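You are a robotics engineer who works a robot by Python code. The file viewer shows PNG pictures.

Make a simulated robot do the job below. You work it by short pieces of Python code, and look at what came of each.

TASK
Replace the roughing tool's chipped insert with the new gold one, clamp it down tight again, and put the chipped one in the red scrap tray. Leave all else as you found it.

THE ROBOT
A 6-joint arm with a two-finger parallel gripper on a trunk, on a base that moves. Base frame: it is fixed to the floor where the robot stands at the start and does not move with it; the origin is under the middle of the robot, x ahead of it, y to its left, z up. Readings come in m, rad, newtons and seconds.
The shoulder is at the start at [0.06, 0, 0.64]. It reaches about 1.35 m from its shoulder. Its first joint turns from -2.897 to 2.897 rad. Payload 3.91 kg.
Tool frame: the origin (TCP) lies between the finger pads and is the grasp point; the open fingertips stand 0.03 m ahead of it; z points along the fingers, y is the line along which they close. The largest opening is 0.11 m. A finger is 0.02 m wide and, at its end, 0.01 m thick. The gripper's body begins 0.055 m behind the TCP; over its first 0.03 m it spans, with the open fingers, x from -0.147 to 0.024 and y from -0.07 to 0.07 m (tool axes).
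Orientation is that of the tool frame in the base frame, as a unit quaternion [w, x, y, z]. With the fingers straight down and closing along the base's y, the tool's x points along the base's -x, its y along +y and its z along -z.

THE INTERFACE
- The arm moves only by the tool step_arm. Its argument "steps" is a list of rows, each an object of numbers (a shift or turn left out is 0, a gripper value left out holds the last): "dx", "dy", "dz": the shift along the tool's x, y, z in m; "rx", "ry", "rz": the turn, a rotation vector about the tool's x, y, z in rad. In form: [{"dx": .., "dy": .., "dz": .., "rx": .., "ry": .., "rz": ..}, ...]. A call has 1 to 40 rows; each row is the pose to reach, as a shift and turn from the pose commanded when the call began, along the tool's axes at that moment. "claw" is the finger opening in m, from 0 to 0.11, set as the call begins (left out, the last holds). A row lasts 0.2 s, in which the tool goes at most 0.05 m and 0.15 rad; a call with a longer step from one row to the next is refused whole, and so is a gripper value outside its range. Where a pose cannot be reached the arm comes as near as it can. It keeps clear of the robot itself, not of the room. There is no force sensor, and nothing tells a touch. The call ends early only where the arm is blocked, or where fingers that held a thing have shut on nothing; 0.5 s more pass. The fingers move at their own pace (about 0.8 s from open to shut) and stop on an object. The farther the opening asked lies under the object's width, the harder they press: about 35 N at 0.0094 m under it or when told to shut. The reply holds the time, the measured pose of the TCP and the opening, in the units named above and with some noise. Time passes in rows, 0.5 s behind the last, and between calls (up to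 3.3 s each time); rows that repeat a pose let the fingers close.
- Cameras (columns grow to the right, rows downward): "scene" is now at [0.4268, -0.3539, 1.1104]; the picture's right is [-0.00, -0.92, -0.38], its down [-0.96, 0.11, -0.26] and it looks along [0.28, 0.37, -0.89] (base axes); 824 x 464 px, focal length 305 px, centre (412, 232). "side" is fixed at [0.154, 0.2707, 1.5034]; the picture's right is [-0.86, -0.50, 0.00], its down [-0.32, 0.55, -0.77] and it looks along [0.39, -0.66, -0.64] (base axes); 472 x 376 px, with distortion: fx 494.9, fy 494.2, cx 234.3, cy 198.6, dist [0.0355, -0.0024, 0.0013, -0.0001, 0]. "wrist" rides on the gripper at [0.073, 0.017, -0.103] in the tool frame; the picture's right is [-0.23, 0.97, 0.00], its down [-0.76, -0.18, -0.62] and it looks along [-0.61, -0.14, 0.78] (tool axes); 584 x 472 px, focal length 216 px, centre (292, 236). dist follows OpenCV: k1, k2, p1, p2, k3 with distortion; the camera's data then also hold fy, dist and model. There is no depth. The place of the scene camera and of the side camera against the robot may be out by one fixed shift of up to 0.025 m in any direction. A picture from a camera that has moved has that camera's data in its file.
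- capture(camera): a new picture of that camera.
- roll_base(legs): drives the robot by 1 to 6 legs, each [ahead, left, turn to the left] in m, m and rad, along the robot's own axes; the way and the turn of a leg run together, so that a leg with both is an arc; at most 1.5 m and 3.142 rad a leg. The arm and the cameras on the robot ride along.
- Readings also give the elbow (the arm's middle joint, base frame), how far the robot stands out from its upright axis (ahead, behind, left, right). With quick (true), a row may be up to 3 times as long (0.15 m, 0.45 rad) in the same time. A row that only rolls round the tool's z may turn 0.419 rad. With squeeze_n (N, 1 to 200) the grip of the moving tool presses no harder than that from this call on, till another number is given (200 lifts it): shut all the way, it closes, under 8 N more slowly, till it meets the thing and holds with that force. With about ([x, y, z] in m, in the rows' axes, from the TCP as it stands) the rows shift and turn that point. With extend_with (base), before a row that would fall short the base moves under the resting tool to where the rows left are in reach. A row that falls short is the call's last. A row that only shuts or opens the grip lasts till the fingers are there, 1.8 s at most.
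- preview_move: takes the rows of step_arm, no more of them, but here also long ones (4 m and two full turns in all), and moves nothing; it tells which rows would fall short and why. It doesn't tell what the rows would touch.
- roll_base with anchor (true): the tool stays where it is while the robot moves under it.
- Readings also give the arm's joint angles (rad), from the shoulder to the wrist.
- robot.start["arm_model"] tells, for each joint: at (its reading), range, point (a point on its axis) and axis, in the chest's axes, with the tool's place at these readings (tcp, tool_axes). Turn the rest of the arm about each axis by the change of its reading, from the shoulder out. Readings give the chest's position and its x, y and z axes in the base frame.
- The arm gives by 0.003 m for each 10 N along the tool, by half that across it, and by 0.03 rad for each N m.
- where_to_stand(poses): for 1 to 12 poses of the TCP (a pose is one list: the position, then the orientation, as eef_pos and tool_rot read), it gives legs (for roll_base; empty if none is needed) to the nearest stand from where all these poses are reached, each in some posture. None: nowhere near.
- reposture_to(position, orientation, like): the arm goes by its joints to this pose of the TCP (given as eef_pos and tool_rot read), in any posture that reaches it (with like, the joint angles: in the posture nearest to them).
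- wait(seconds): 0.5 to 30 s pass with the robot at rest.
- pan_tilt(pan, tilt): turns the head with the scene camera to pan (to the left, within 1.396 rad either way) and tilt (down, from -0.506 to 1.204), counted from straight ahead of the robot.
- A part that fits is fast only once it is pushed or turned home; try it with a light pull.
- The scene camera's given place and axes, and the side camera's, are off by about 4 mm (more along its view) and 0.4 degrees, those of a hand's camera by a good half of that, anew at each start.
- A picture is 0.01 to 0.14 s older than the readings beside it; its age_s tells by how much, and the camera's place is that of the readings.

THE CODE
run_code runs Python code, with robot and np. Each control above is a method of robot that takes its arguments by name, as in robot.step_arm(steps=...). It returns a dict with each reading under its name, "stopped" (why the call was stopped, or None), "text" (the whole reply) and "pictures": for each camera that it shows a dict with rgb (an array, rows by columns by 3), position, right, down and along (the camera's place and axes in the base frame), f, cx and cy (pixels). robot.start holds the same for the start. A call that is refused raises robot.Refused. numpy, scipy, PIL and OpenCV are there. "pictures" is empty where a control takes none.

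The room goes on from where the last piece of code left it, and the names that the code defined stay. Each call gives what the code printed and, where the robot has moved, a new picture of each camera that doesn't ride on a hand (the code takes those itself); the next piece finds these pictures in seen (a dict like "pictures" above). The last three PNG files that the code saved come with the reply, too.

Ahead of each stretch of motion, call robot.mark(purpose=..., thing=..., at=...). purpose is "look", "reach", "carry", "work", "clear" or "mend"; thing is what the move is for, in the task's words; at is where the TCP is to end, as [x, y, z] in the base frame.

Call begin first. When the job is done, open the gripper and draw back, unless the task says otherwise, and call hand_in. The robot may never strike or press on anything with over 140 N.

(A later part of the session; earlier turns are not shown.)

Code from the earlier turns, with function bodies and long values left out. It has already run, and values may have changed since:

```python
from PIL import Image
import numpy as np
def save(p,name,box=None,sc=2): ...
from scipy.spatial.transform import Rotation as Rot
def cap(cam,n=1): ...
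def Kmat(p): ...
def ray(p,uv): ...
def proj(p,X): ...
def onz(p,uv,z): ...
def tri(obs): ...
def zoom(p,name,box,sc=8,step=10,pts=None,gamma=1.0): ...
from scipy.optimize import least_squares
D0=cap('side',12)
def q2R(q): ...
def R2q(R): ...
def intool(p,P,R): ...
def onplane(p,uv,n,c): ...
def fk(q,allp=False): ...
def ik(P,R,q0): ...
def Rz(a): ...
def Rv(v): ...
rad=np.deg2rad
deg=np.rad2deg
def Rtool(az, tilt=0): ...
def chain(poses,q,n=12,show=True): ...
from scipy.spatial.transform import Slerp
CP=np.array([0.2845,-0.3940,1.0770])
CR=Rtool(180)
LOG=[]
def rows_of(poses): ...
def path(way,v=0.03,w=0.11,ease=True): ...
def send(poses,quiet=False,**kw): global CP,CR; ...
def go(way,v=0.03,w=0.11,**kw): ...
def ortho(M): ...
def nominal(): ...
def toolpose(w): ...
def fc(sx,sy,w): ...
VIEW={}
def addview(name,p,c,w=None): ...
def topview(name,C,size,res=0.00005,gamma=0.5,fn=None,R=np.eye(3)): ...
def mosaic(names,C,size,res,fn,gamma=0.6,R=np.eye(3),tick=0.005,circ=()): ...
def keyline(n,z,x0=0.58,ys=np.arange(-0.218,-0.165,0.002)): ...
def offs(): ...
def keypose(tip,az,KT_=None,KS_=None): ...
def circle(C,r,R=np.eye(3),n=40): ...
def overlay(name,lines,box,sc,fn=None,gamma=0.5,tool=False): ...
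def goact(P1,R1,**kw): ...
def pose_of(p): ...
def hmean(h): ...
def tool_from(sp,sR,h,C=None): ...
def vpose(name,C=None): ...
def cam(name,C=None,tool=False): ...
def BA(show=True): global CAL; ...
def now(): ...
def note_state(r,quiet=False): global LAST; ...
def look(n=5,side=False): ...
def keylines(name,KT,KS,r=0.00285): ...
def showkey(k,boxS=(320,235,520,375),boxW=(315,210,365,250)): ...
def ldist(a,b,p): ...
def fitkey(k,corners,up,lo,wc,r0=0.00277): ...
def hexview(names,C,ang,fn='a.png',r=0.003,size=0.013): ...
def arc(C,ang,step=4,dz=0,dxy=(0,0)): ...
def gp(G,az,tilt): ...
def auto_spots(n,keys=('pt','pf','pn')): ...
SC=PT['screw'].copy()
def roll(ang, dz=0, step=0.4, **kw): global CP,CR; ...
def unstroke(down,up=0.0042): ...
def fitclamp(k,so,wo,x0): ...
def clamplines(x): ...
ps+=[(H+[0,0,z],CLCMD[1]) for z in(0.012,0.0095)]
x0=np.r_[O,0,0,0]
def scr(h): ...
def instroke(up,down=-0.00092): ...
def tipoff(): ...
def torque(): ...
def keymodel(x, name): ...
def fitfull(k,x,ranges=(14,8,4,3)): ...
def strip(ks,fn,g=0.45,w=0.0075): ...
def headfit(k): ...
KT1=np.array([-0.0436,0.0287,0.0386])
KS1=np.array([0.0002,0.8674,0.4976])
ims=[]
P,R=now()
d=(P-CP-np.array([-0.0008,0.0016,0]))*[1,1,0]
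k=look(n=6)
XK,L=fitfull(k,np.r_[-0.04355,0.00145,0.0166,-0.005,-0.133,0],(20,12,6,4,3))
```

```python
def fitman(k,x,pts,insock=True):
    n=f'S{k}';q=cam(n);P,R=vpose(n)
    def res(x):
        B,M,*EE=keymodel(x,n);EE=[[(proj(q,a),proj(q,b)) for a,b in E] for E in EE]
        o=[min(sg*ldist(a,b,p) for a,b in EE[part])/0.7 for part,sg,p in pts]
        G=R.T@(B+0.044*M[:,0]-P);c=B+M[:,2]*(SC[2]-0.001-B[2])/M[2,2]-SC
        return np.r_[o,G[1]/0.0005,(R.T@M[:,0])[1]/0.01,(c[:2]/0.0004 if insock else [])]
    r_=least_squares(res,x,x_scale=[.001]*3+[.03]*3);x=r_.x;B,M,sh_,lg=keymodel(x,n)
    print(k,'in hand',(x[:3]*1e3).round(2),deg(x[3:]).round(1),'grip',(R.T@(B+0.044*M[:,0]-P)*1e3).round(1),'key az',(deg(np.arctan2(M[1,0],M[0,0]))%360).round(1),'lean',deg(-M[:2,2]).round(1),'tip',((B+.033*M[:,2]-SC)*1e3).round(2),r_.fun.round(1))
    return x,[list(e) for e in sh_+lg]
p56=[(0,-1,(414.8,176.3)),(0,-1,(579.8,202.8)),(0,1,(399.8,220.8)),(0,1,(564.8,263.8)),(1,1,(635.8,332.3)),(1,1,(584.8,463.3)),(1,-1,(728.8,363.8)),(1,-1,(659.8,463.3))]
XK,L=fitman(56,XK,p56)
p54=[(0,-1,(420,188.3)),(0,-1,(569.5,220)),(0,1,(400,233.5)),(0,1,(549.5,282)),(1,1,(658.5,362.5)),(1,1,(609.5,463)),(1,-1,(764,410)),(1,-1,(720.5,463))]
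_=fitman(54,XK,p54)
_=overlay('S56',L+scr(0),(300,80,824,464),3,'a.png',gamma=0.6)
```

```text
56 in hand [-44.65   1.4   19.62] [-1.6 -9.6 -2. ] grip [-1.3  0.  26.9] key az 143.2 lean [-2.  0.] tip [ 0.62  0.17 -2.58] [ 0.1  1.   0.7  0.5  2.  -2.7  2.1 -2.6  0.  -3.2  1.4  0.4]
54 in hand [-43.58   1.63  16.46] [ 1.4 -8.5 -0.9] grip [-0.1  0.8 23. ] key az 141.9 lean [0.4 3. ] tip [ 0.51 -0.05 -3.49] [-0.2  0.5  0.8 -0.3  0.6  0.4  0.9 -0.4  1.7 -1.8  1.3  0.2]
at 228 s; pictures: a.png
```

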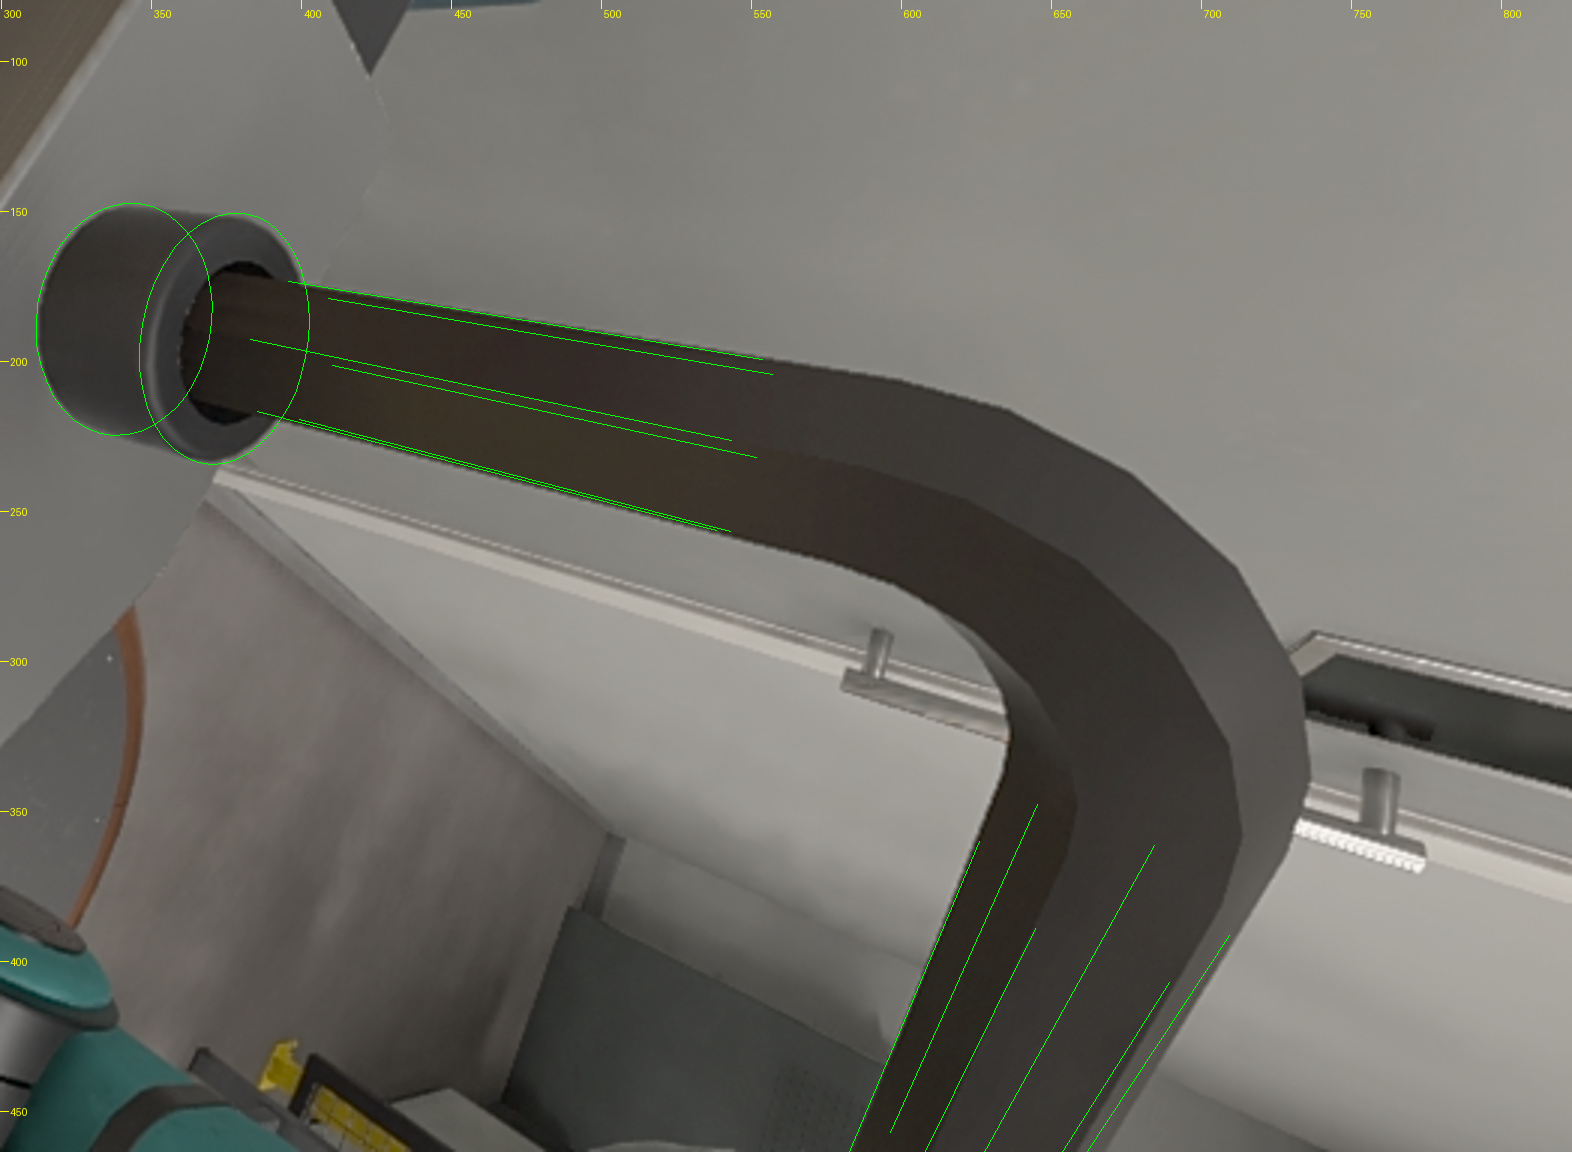

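```python
P,R=now();B0=np.array([-0.0008,0.0016,0.0015])
def back(a,z): return (SC+Rz(rad(a))@(P-SC)-B0+[0,0,z],Rz(rad(a))@R)
r=send([back(1.5,-0.001),back(3,-0.0005),back(3,0.0005),back(3,0.0018)]);T=torque()
print('rise',(now()[0][2]-P[2])*1e3)
k=look()
_=overlay(f'S{k}',[list(e) for e in sum(keymodel(XK,f'S{k}')[2:],[])]+scr(0),(280,80,824,464),3,'a.png',gamma=0.6)
```

```text
t 229.3 stopped None P [ 0.3992 -0.1678  0.9807] err mm [-0.17  2.08  1.15] (eef [-0.   2.4  1. ] ) rot mrad [ 6.9  9.6 -5.7] w 0.0043 q [ 0.087 -0.187  2.115 -0.798  1.923  0.648] head [0.094, 0.332]
F [ 2.9  1.8 -5.7] M [ 0.23  0.32 -0.19] T -0.35 az 136.7 tip [-3.9  -0.21 -1.68]
rise 1.447834868722131
view 57
at 229 s; pictures: scene, side, a.png
```

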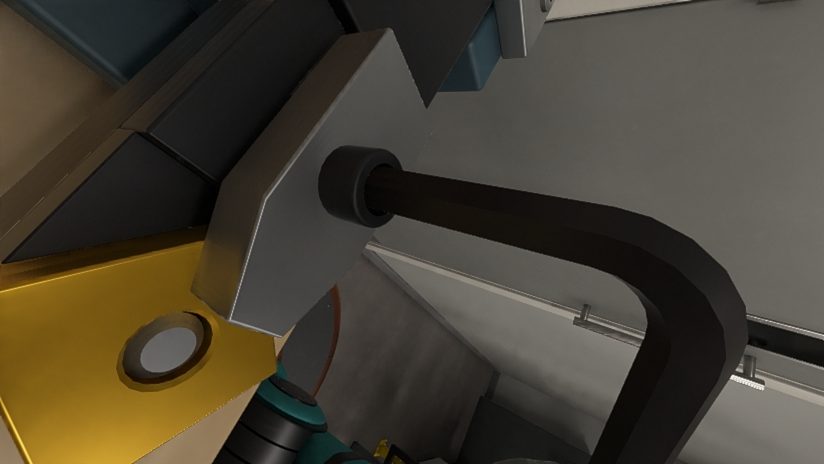

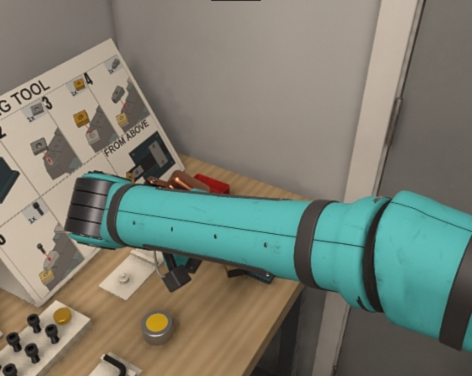

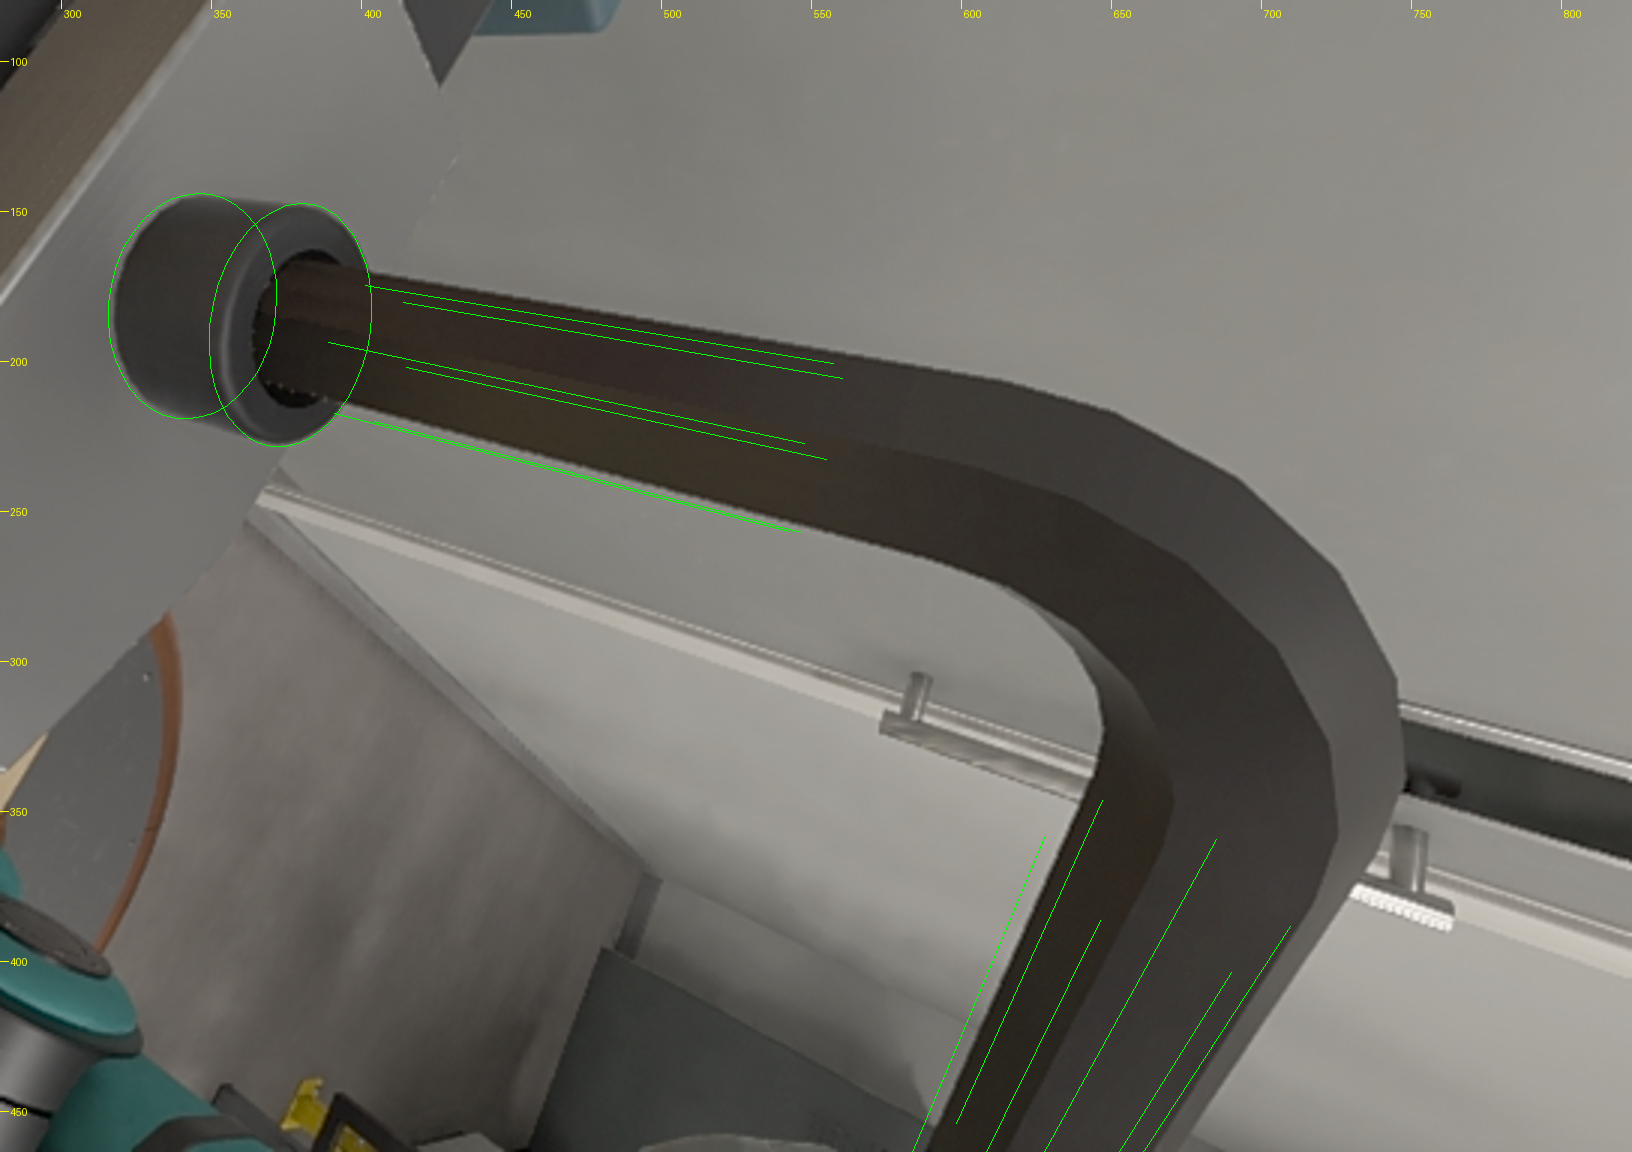

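```python
r=go([(CP+[0,0,0.0035],CR)],v=0.002)
if (now()[0]-CP)[2]>0.0002 and r['width']<0.0047:
    robot.mark(purpose='clear',thing='hex key',at=(CP+[0,0,0.009]).tolist())
    r=go([(CP+[0,0,0.008],CR)],v=0.005)
k=look(n=8)
hexview([f'S{k}'],SC,26,'b.png')
_=overlay(f'S{k}',scr(0),(0,0,824,464),2,'a.png',gamma=0.6)
_=overlay(f'W{k}',[],(250,110,400,270),6,'c.png',gamma=0.6)
```

```text
t 230.3 stopped None P [ 0.4003 -0.1682  0.9847] err mm [0.93 1.66 1.68] (eef [1.8 1.7 2. ] ) rot mrad [-1.6  0.7 -1.4] w 0.0043 q [ 0.086 -0.19   2.11  -0.805  1.923  0.649] head [0.094, 0.332]
t 231.4 stopped None P [ 0.4002 -0.1688  0.9923] err mm [0.84 1.08 1.29] (eef [-0.6  0.1  1.6] ) rot mrad [-1.8  0.9 -1.7] w 0.0043 q [ 0.087 -0.194  2.098 -0.81   1.932  0.639] head [0.094, 0.332]
view 58
at 231 s; pictures: scene, side, b.png, a.png, c.png
```

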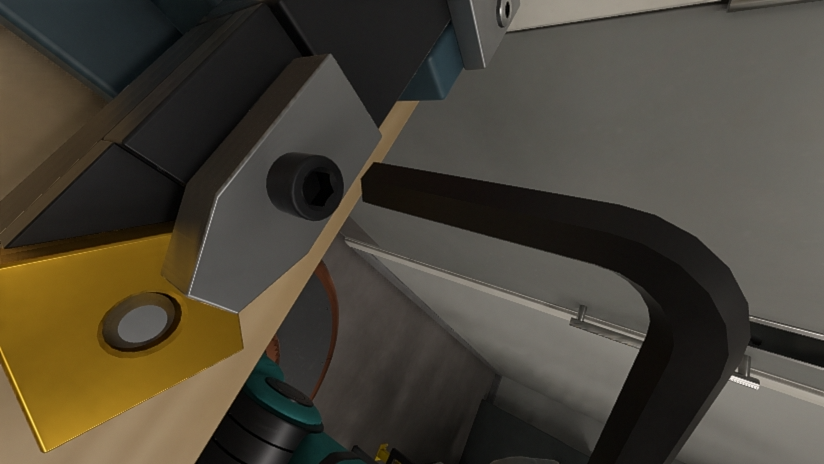

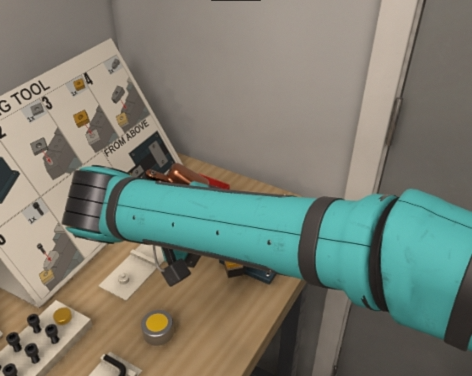

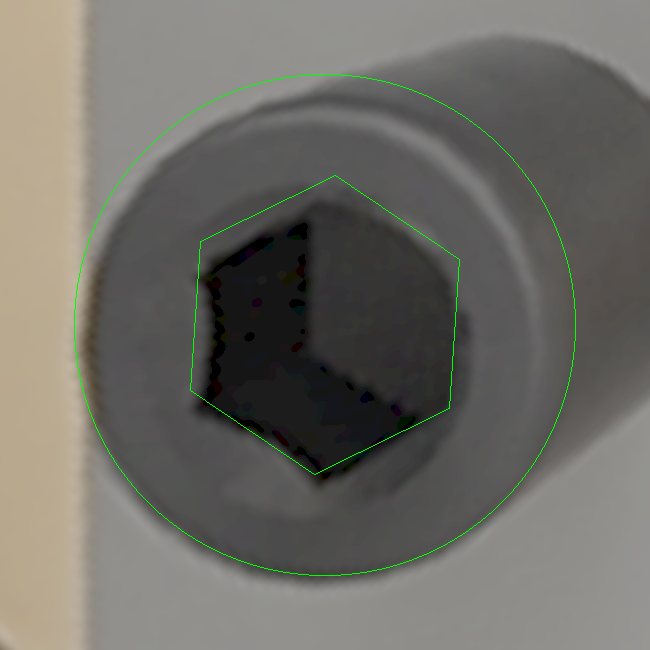

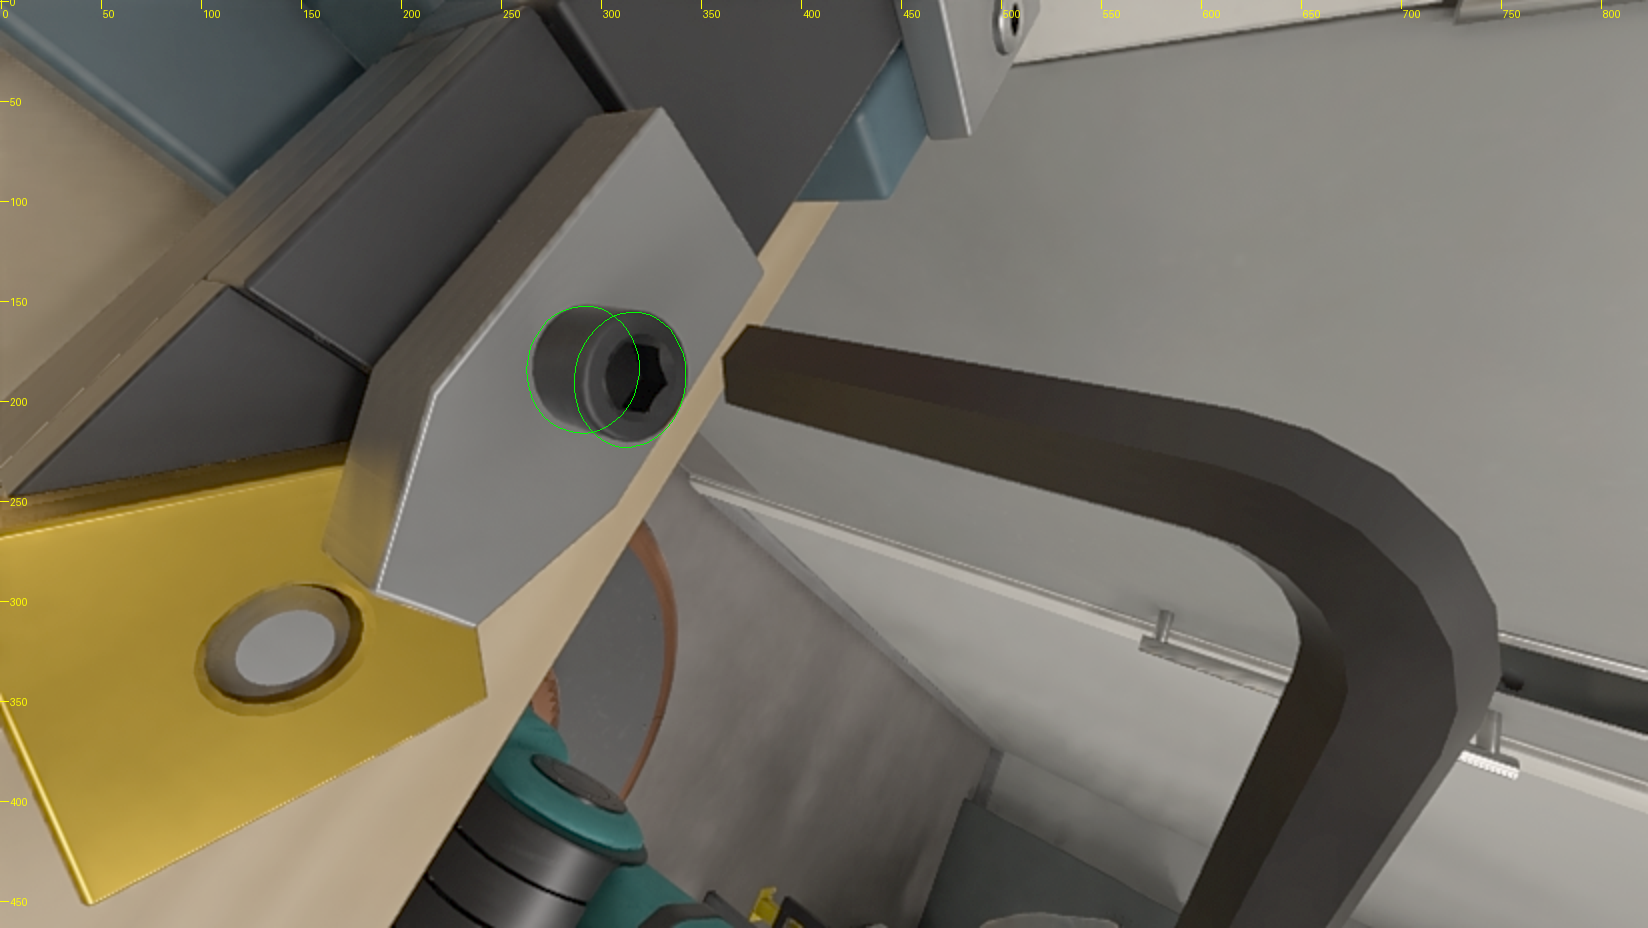

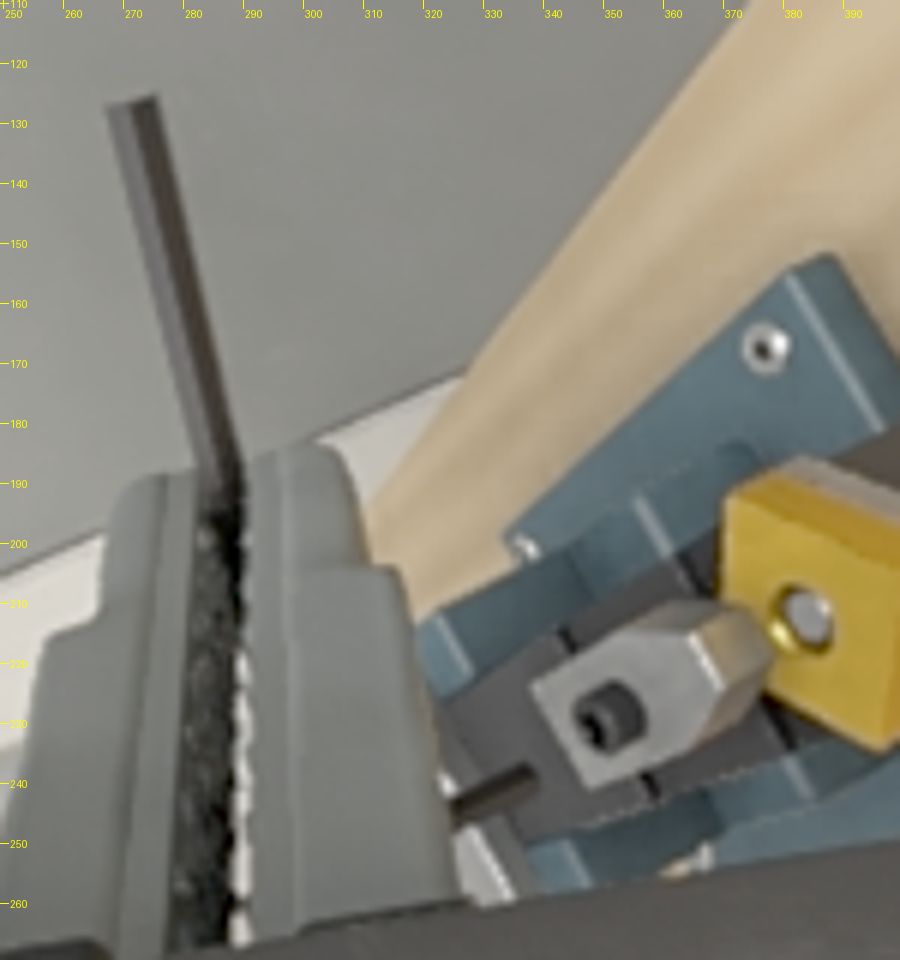

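```python
p58=[(0,-1,(379.8,162.8)),(0,-1,(599.8,200.8)),(0,1,(369.8,202.8)),(0,1,(589.8,261.8)),(1,1,(644.8,339.8)),(1,1,(587.8,463.3)),(1,-1,(734.8,370.8)),(1,-1,(672.3,463.3))]
qs,qw=cam('S58'),cam('W58');P,R=vpose('S58')
def res(x):
    B,M,*EE=keymodel(x,'S58');EE=[[(proj(qs,a),proj(qs,b)) for a,b in E] for E in EE]
    o=[min(sg*ldist(a,b,p) for a,b in EE[part])/1.5 for part,sg,p in p58];G=R.T@(B+0.044*M[:,0]-P)
    return np.r_[o,G[1]/0.0005,(R.T@M[:,0])[1]/0.01,(proj(qw,B+0.0918*M[:,0])-(271.5,126.3))/1,(proj(qw,B+0.033*M[:,2])-(338.3,238.4))/0.7,(proj(qs,B+0.033*M[:,2])-(374,182))/3]
r_=least_squares(res,XK,x_scale=[.001]*3+[.03]*3);XK=r_.x;B,M,*_=keymodel(XK,'S58')
print(XK[:3]*1e3,deg(XK[3:]),R.T@(B+0.044*M[:,0]-P)*1e3,r_.fun.round(1))
Bt,Mt=R.T@(B-P),R.T@M
# where the key lay at the start
B4,M4,*_=keymodel(np.r_[-0.0436,0,0.0222,0,0,0],'S4');print(B4,M4)
RK=M4@Mt.T;PK2=B4+[-0.001,-0.0005,0]-RK@Bt;print(PK2,RK)
print('lowest finger corner',min((PK2+RK@[sx*.01,sy*.0175,.03])[2] for sx in(1,-1) for sy in(1,-1)))
```

```text
[-44.7354   0.4725  19.3874] [-0.241  -8.2712 -0.249 ] [-1.1934  0.2953 25.7175] [-0.2  0.   0.3 -0.3  0.2  0.7  0.1  0.5  0.6 -0.4  0.1  0.1  0.   0.2
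 -0.1  0.4]
[ 0.5847 -0.2379  0.865 ] [[-0.1469  0.2825  0.9479]
 [ 0.9891  0.044   0.1402]
 [-0.0021  0.9582 -0.2859]]
[ 0.5716 -0.1983  0.8898] [[-0.1739  0.9638  0.202 ]
 [ 0.9749  0.1396  0.1734]
 [ 0.1389  0.2271 -0.9639]]
lowest finger corner 0.8555461314402395
at 231 s; pictures: none, as the robot has not moved
```

```python
OFF=np.array([0.0,0.0012,0.0016]);T_=PK2-OFF
sl_=Slerp([0,1],Rot.from_matrix([CR,RK]))
way=[((0.425,-0.174,1.015),sl_(0.12).as_matrix()),((0.51,-0.19,1.0),sl_(0.6).as_matrix()),((0.563,-0.198,0.94),sl_(0.95).as_matrix()),(T_+[0,0,0.012],RK)]
_=chain(way,LOG[-1]['q'])
ps=path(way,v=0.025,w=0.1)+[(T_+[0,0,z],RK) for z in(0.006,0.002,0.0)]
robot.mark(purpose='carry',thing='hex key',at=PK2.tolist())
r=send(ps)
print((now()[0]-PK2)*1e3)
k=look();save(VIEW[f'W{k}']['p'],'b.png',box=(150,0,450,280),sc=4)
```

```text
(0.425, -0.174, 1.015) z [-0.574  -0.5323 -0.6222] q [ 0.13 -0.17  1.99 -0.69  1.91  0.67] True wrist [ 0.54 -0.06  1.14]
Traceback (most recent call last):
  File "code77", line 5, in <module>
    _=chain(way,LOG[-1]['q'])
  File "code9", line 29, in chain
    q,ok=ik(P+(P1-P)*t,Rv(rv*t)@R,q);oks&=ok
               ~~^~
TypeError: unsupported operand type(s) for -: 'tuple' and 'tuple'
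at 231 s; pictures: none, as the robot has not moved
```

```python
way=[(np.array(p,float),R_) for p,R_ in way]
_=chain(way,LOG[-1]['q'])
ps=path(way,v=0.025,w=0.1)+[(T_+[0,0,z],RK) for z in(0.006,0.002,0.0)]
pv=robot.preview_move(steps=rows_of(ps))['text'];print(pv);assert 'every row' in pv
robot.mark(purpose='carry',thing='hex key',at=PK2.tolist())
r=send(ps)
print((now()[0]-PK2)*1e3)
k=look();save(VIEW[f'W{k}']['p'],'b.png',box=(150,0,450,280),sc=4)
```

```text
[ 0.425 -0.174  1.015] z [-0.574  -0.5323 -0.6222] q [ 0.13 -0.17  1.99 -0.69  1.91  0.67] True wrist [ 0.54 -0.06  1.14]
[ 0.51 -0.19  1.  ] z [-0.2431 -0.1149 -0.9632] q [ 0.32 -0.11  1.84 -0.19  1.62  0.85] True wrist [ 0.56 -0.17  1.2 ]
[ 0.563 -0.198  0.94 ] z [ 0.1433  0.1445 -0.9791] q [ 0.45 -0.11  1.93  0.2   1.25  0.87] True wrist [ 0.53 -0.23  1.14]
[ 0.5716 -0.1995  0.9002] z [ 0.202   0.1734 -0.9639] q [ 0.46 -0.09  2.    0.27  1.14  0.85] True wrist [ 0.53 -0.23  1.1 ]
every row is in reach
t 236.6 stopped None P [ 0.5727 -0.1982  0.89  ] err mm [1.13 1.22 1.8 ] (eef [1.5 1.8 1.8] ) rot mrad [-2.2  2.2  1.4] w 0.0043 q [ 0.459 -0.089  2.011  0.272  1.126  0.843] head [0.094, 0.332]
[1.1315 0.0233 0.1986]
view 59
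at 237 s; pictures: scene, side, b.png
```

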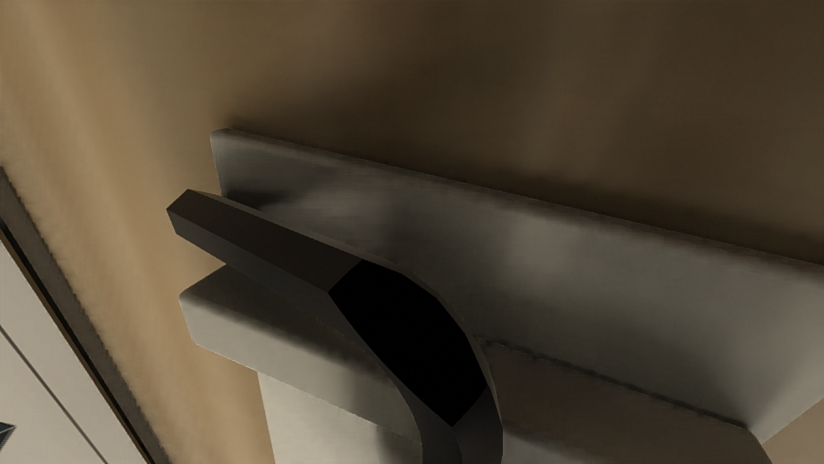

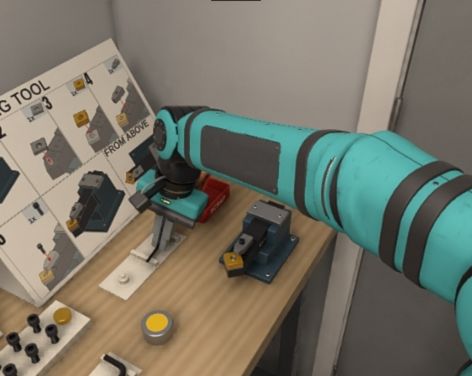

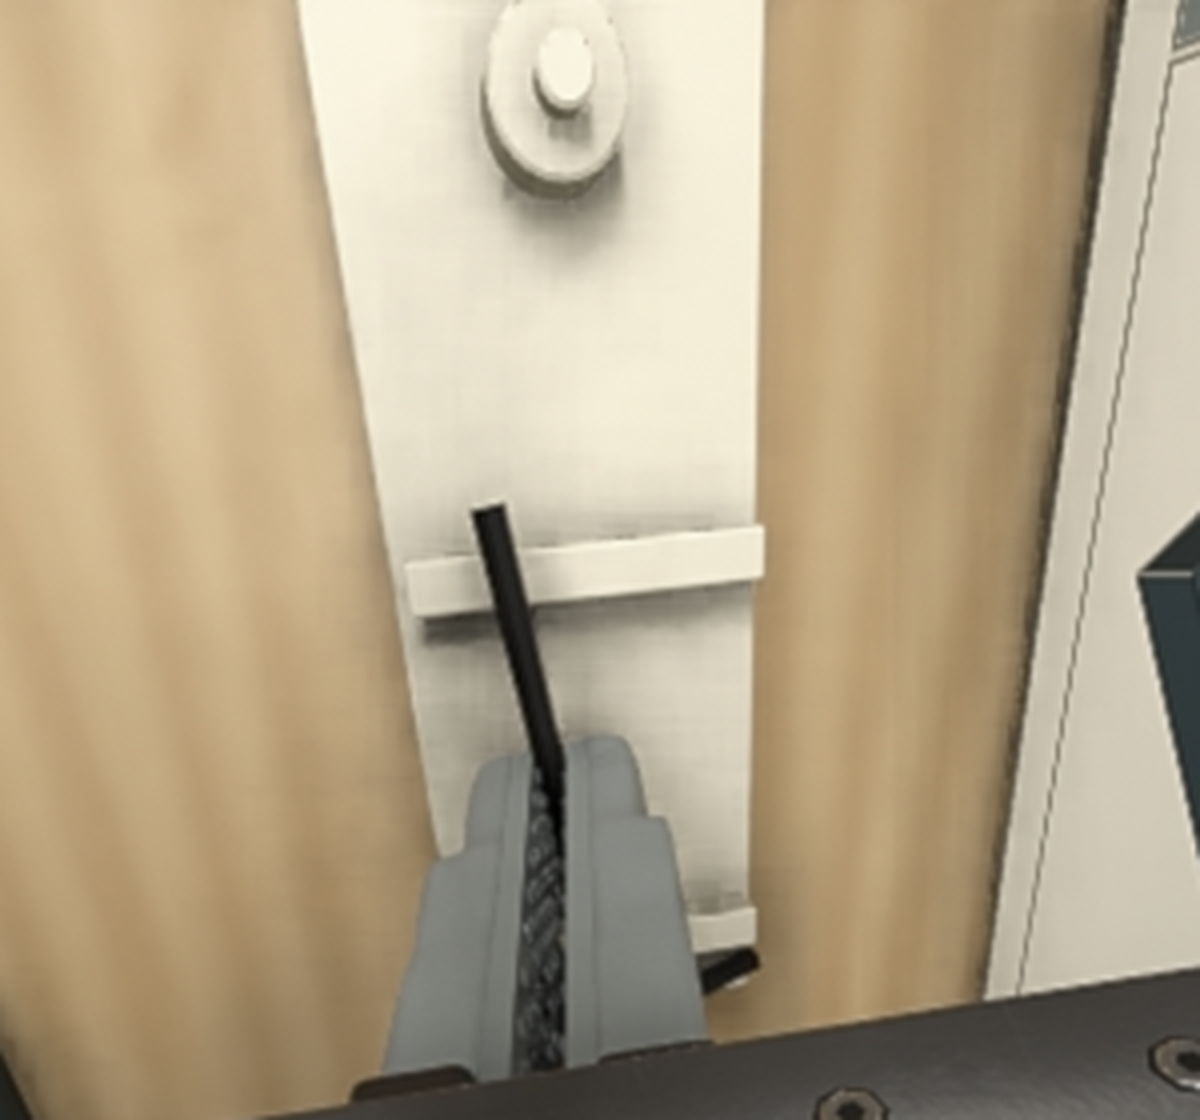

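```python
robot.mark(purpose='clear',thing='hex key',at=[0.47,-0.2,1.07])
r=send([(CP,CR)],claw=0.02)
r=go([(CP-0.035*CR[:,2],CR),((0.53,-0.203,0.99),Rtool(98.5,-10)),((0.47,-0.2,1.07),Rtool(98.5,-8))])
k=look(n=6,side=True)
save(VIEW[f'W{k}']['p'],'a.png',box=(130,0,460,280),sc=4)
Image.fromarray(np.hstack([D0['rgb'][170:376,:330],VIEW[f'D{k}']['p']['rgb'][170:376,:330]])).resize((1650,515),Image.LANCZOS).save('b.png')
mosaic(['S2',f'S{k}'],(0.4205,-0.2,0.925),0.08,0.00011,'c.png',tick=0.1)
```

```text
t 237.2 stopped None P [ 0.5726 -0.1989  0.8897] err mm [1.02 0.53 1.47] (eef [0.5 1.2 2.4] ) rot mrad [-1.4  3.2  1.5] w 0.0202 q [ 0.461 -0.087  2.011  0.272  1.127  0.841] head [0.094, 0.332]
t 239.7 stopped None P [ 0.4695 -0.1993  1.0709] err mm [-0.52  0.68  0.91] (eef [-1.1  0.9  1.4] ) rot mrad [ 1.3 -3.6 -1.9] w 0.0202 q [ 0.492 -0.276  1.836  0.086  1.466  0.927] head [0.094, 0.332]
view 60
at 240 s; pictures: scene, side, a.png, b.png, c.png
```

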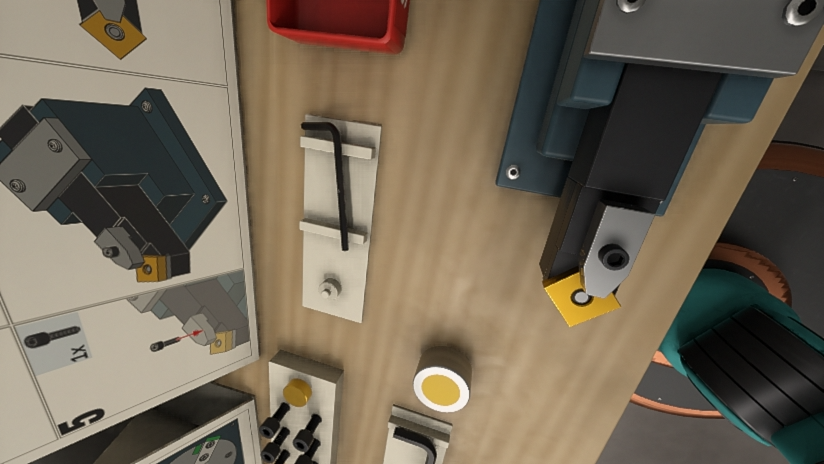

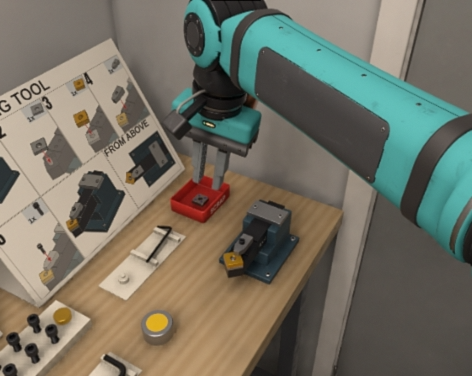

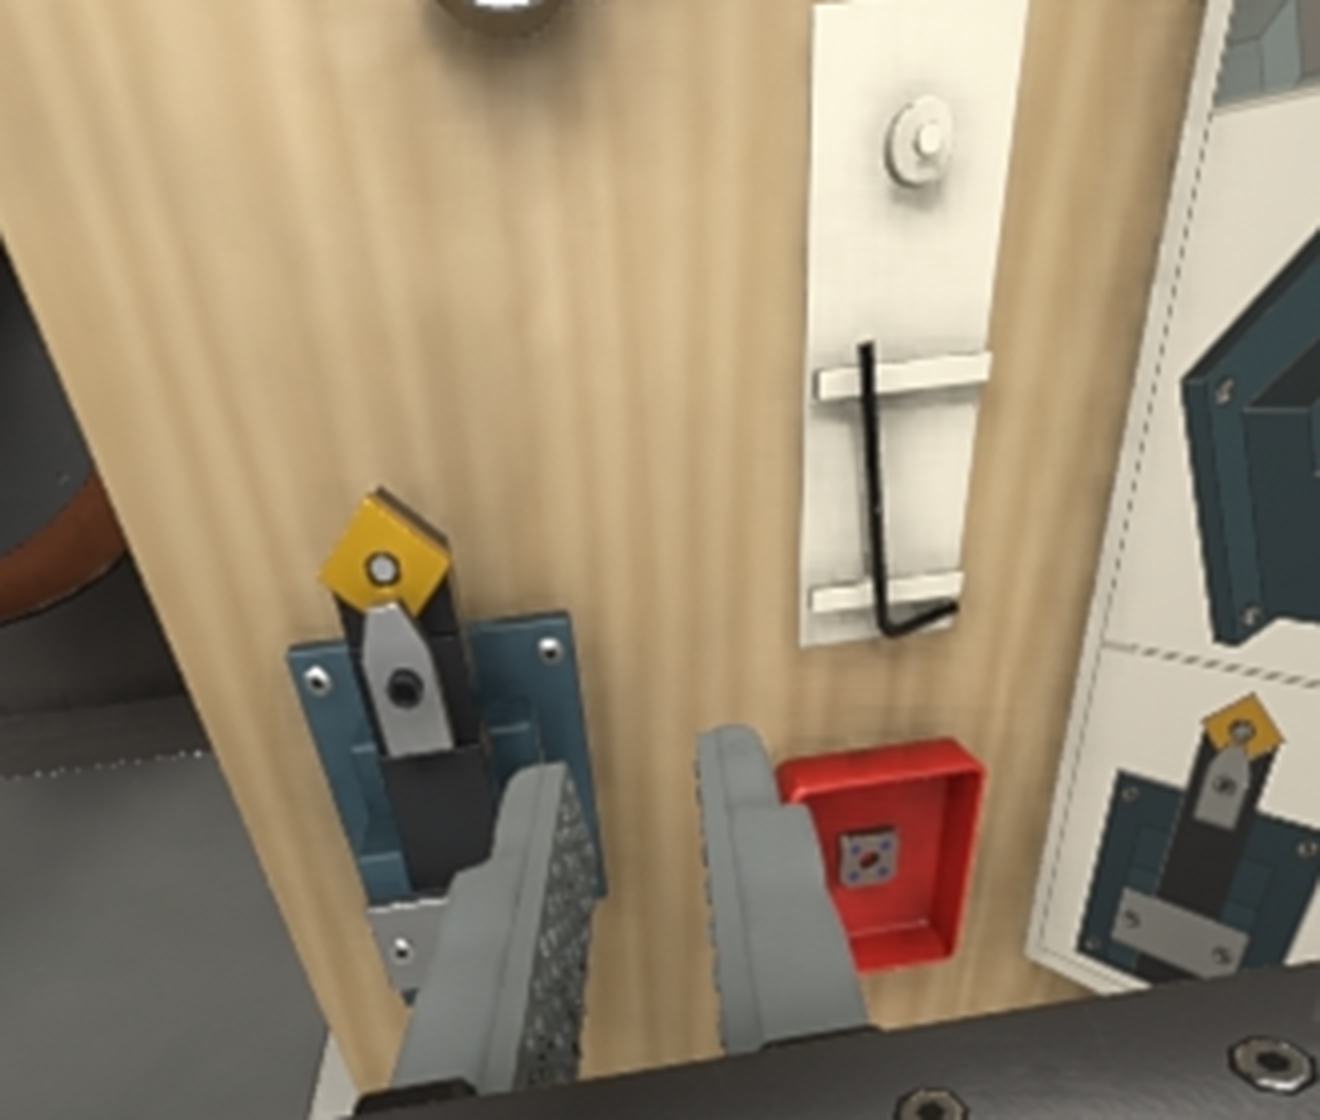

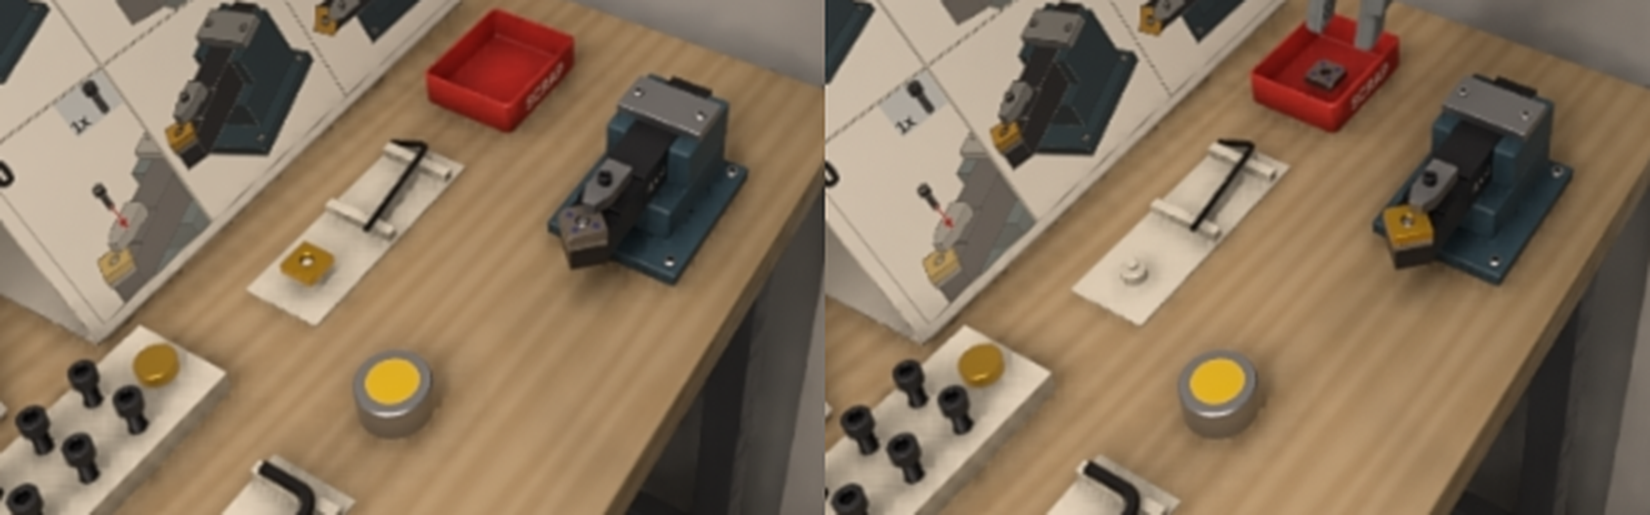

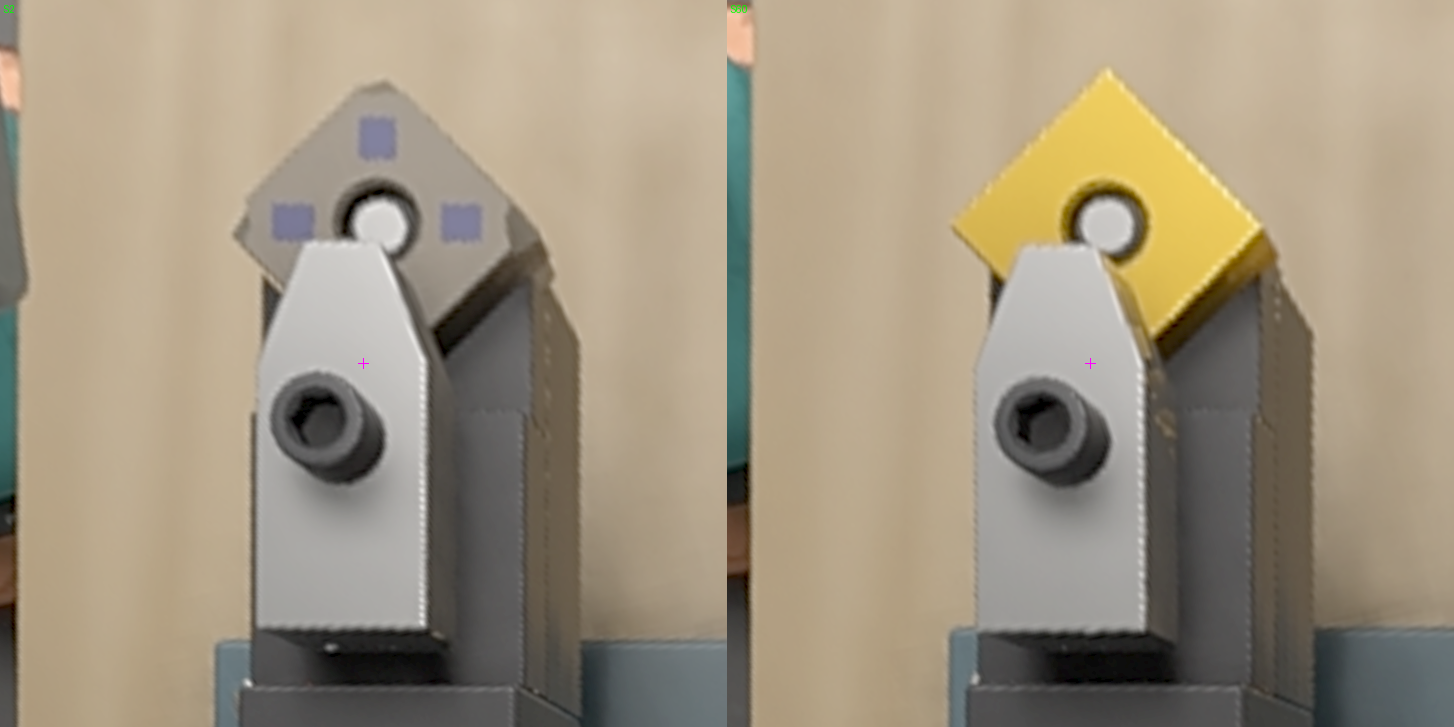

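Request:
hand_in()

```text
Handed in.
```

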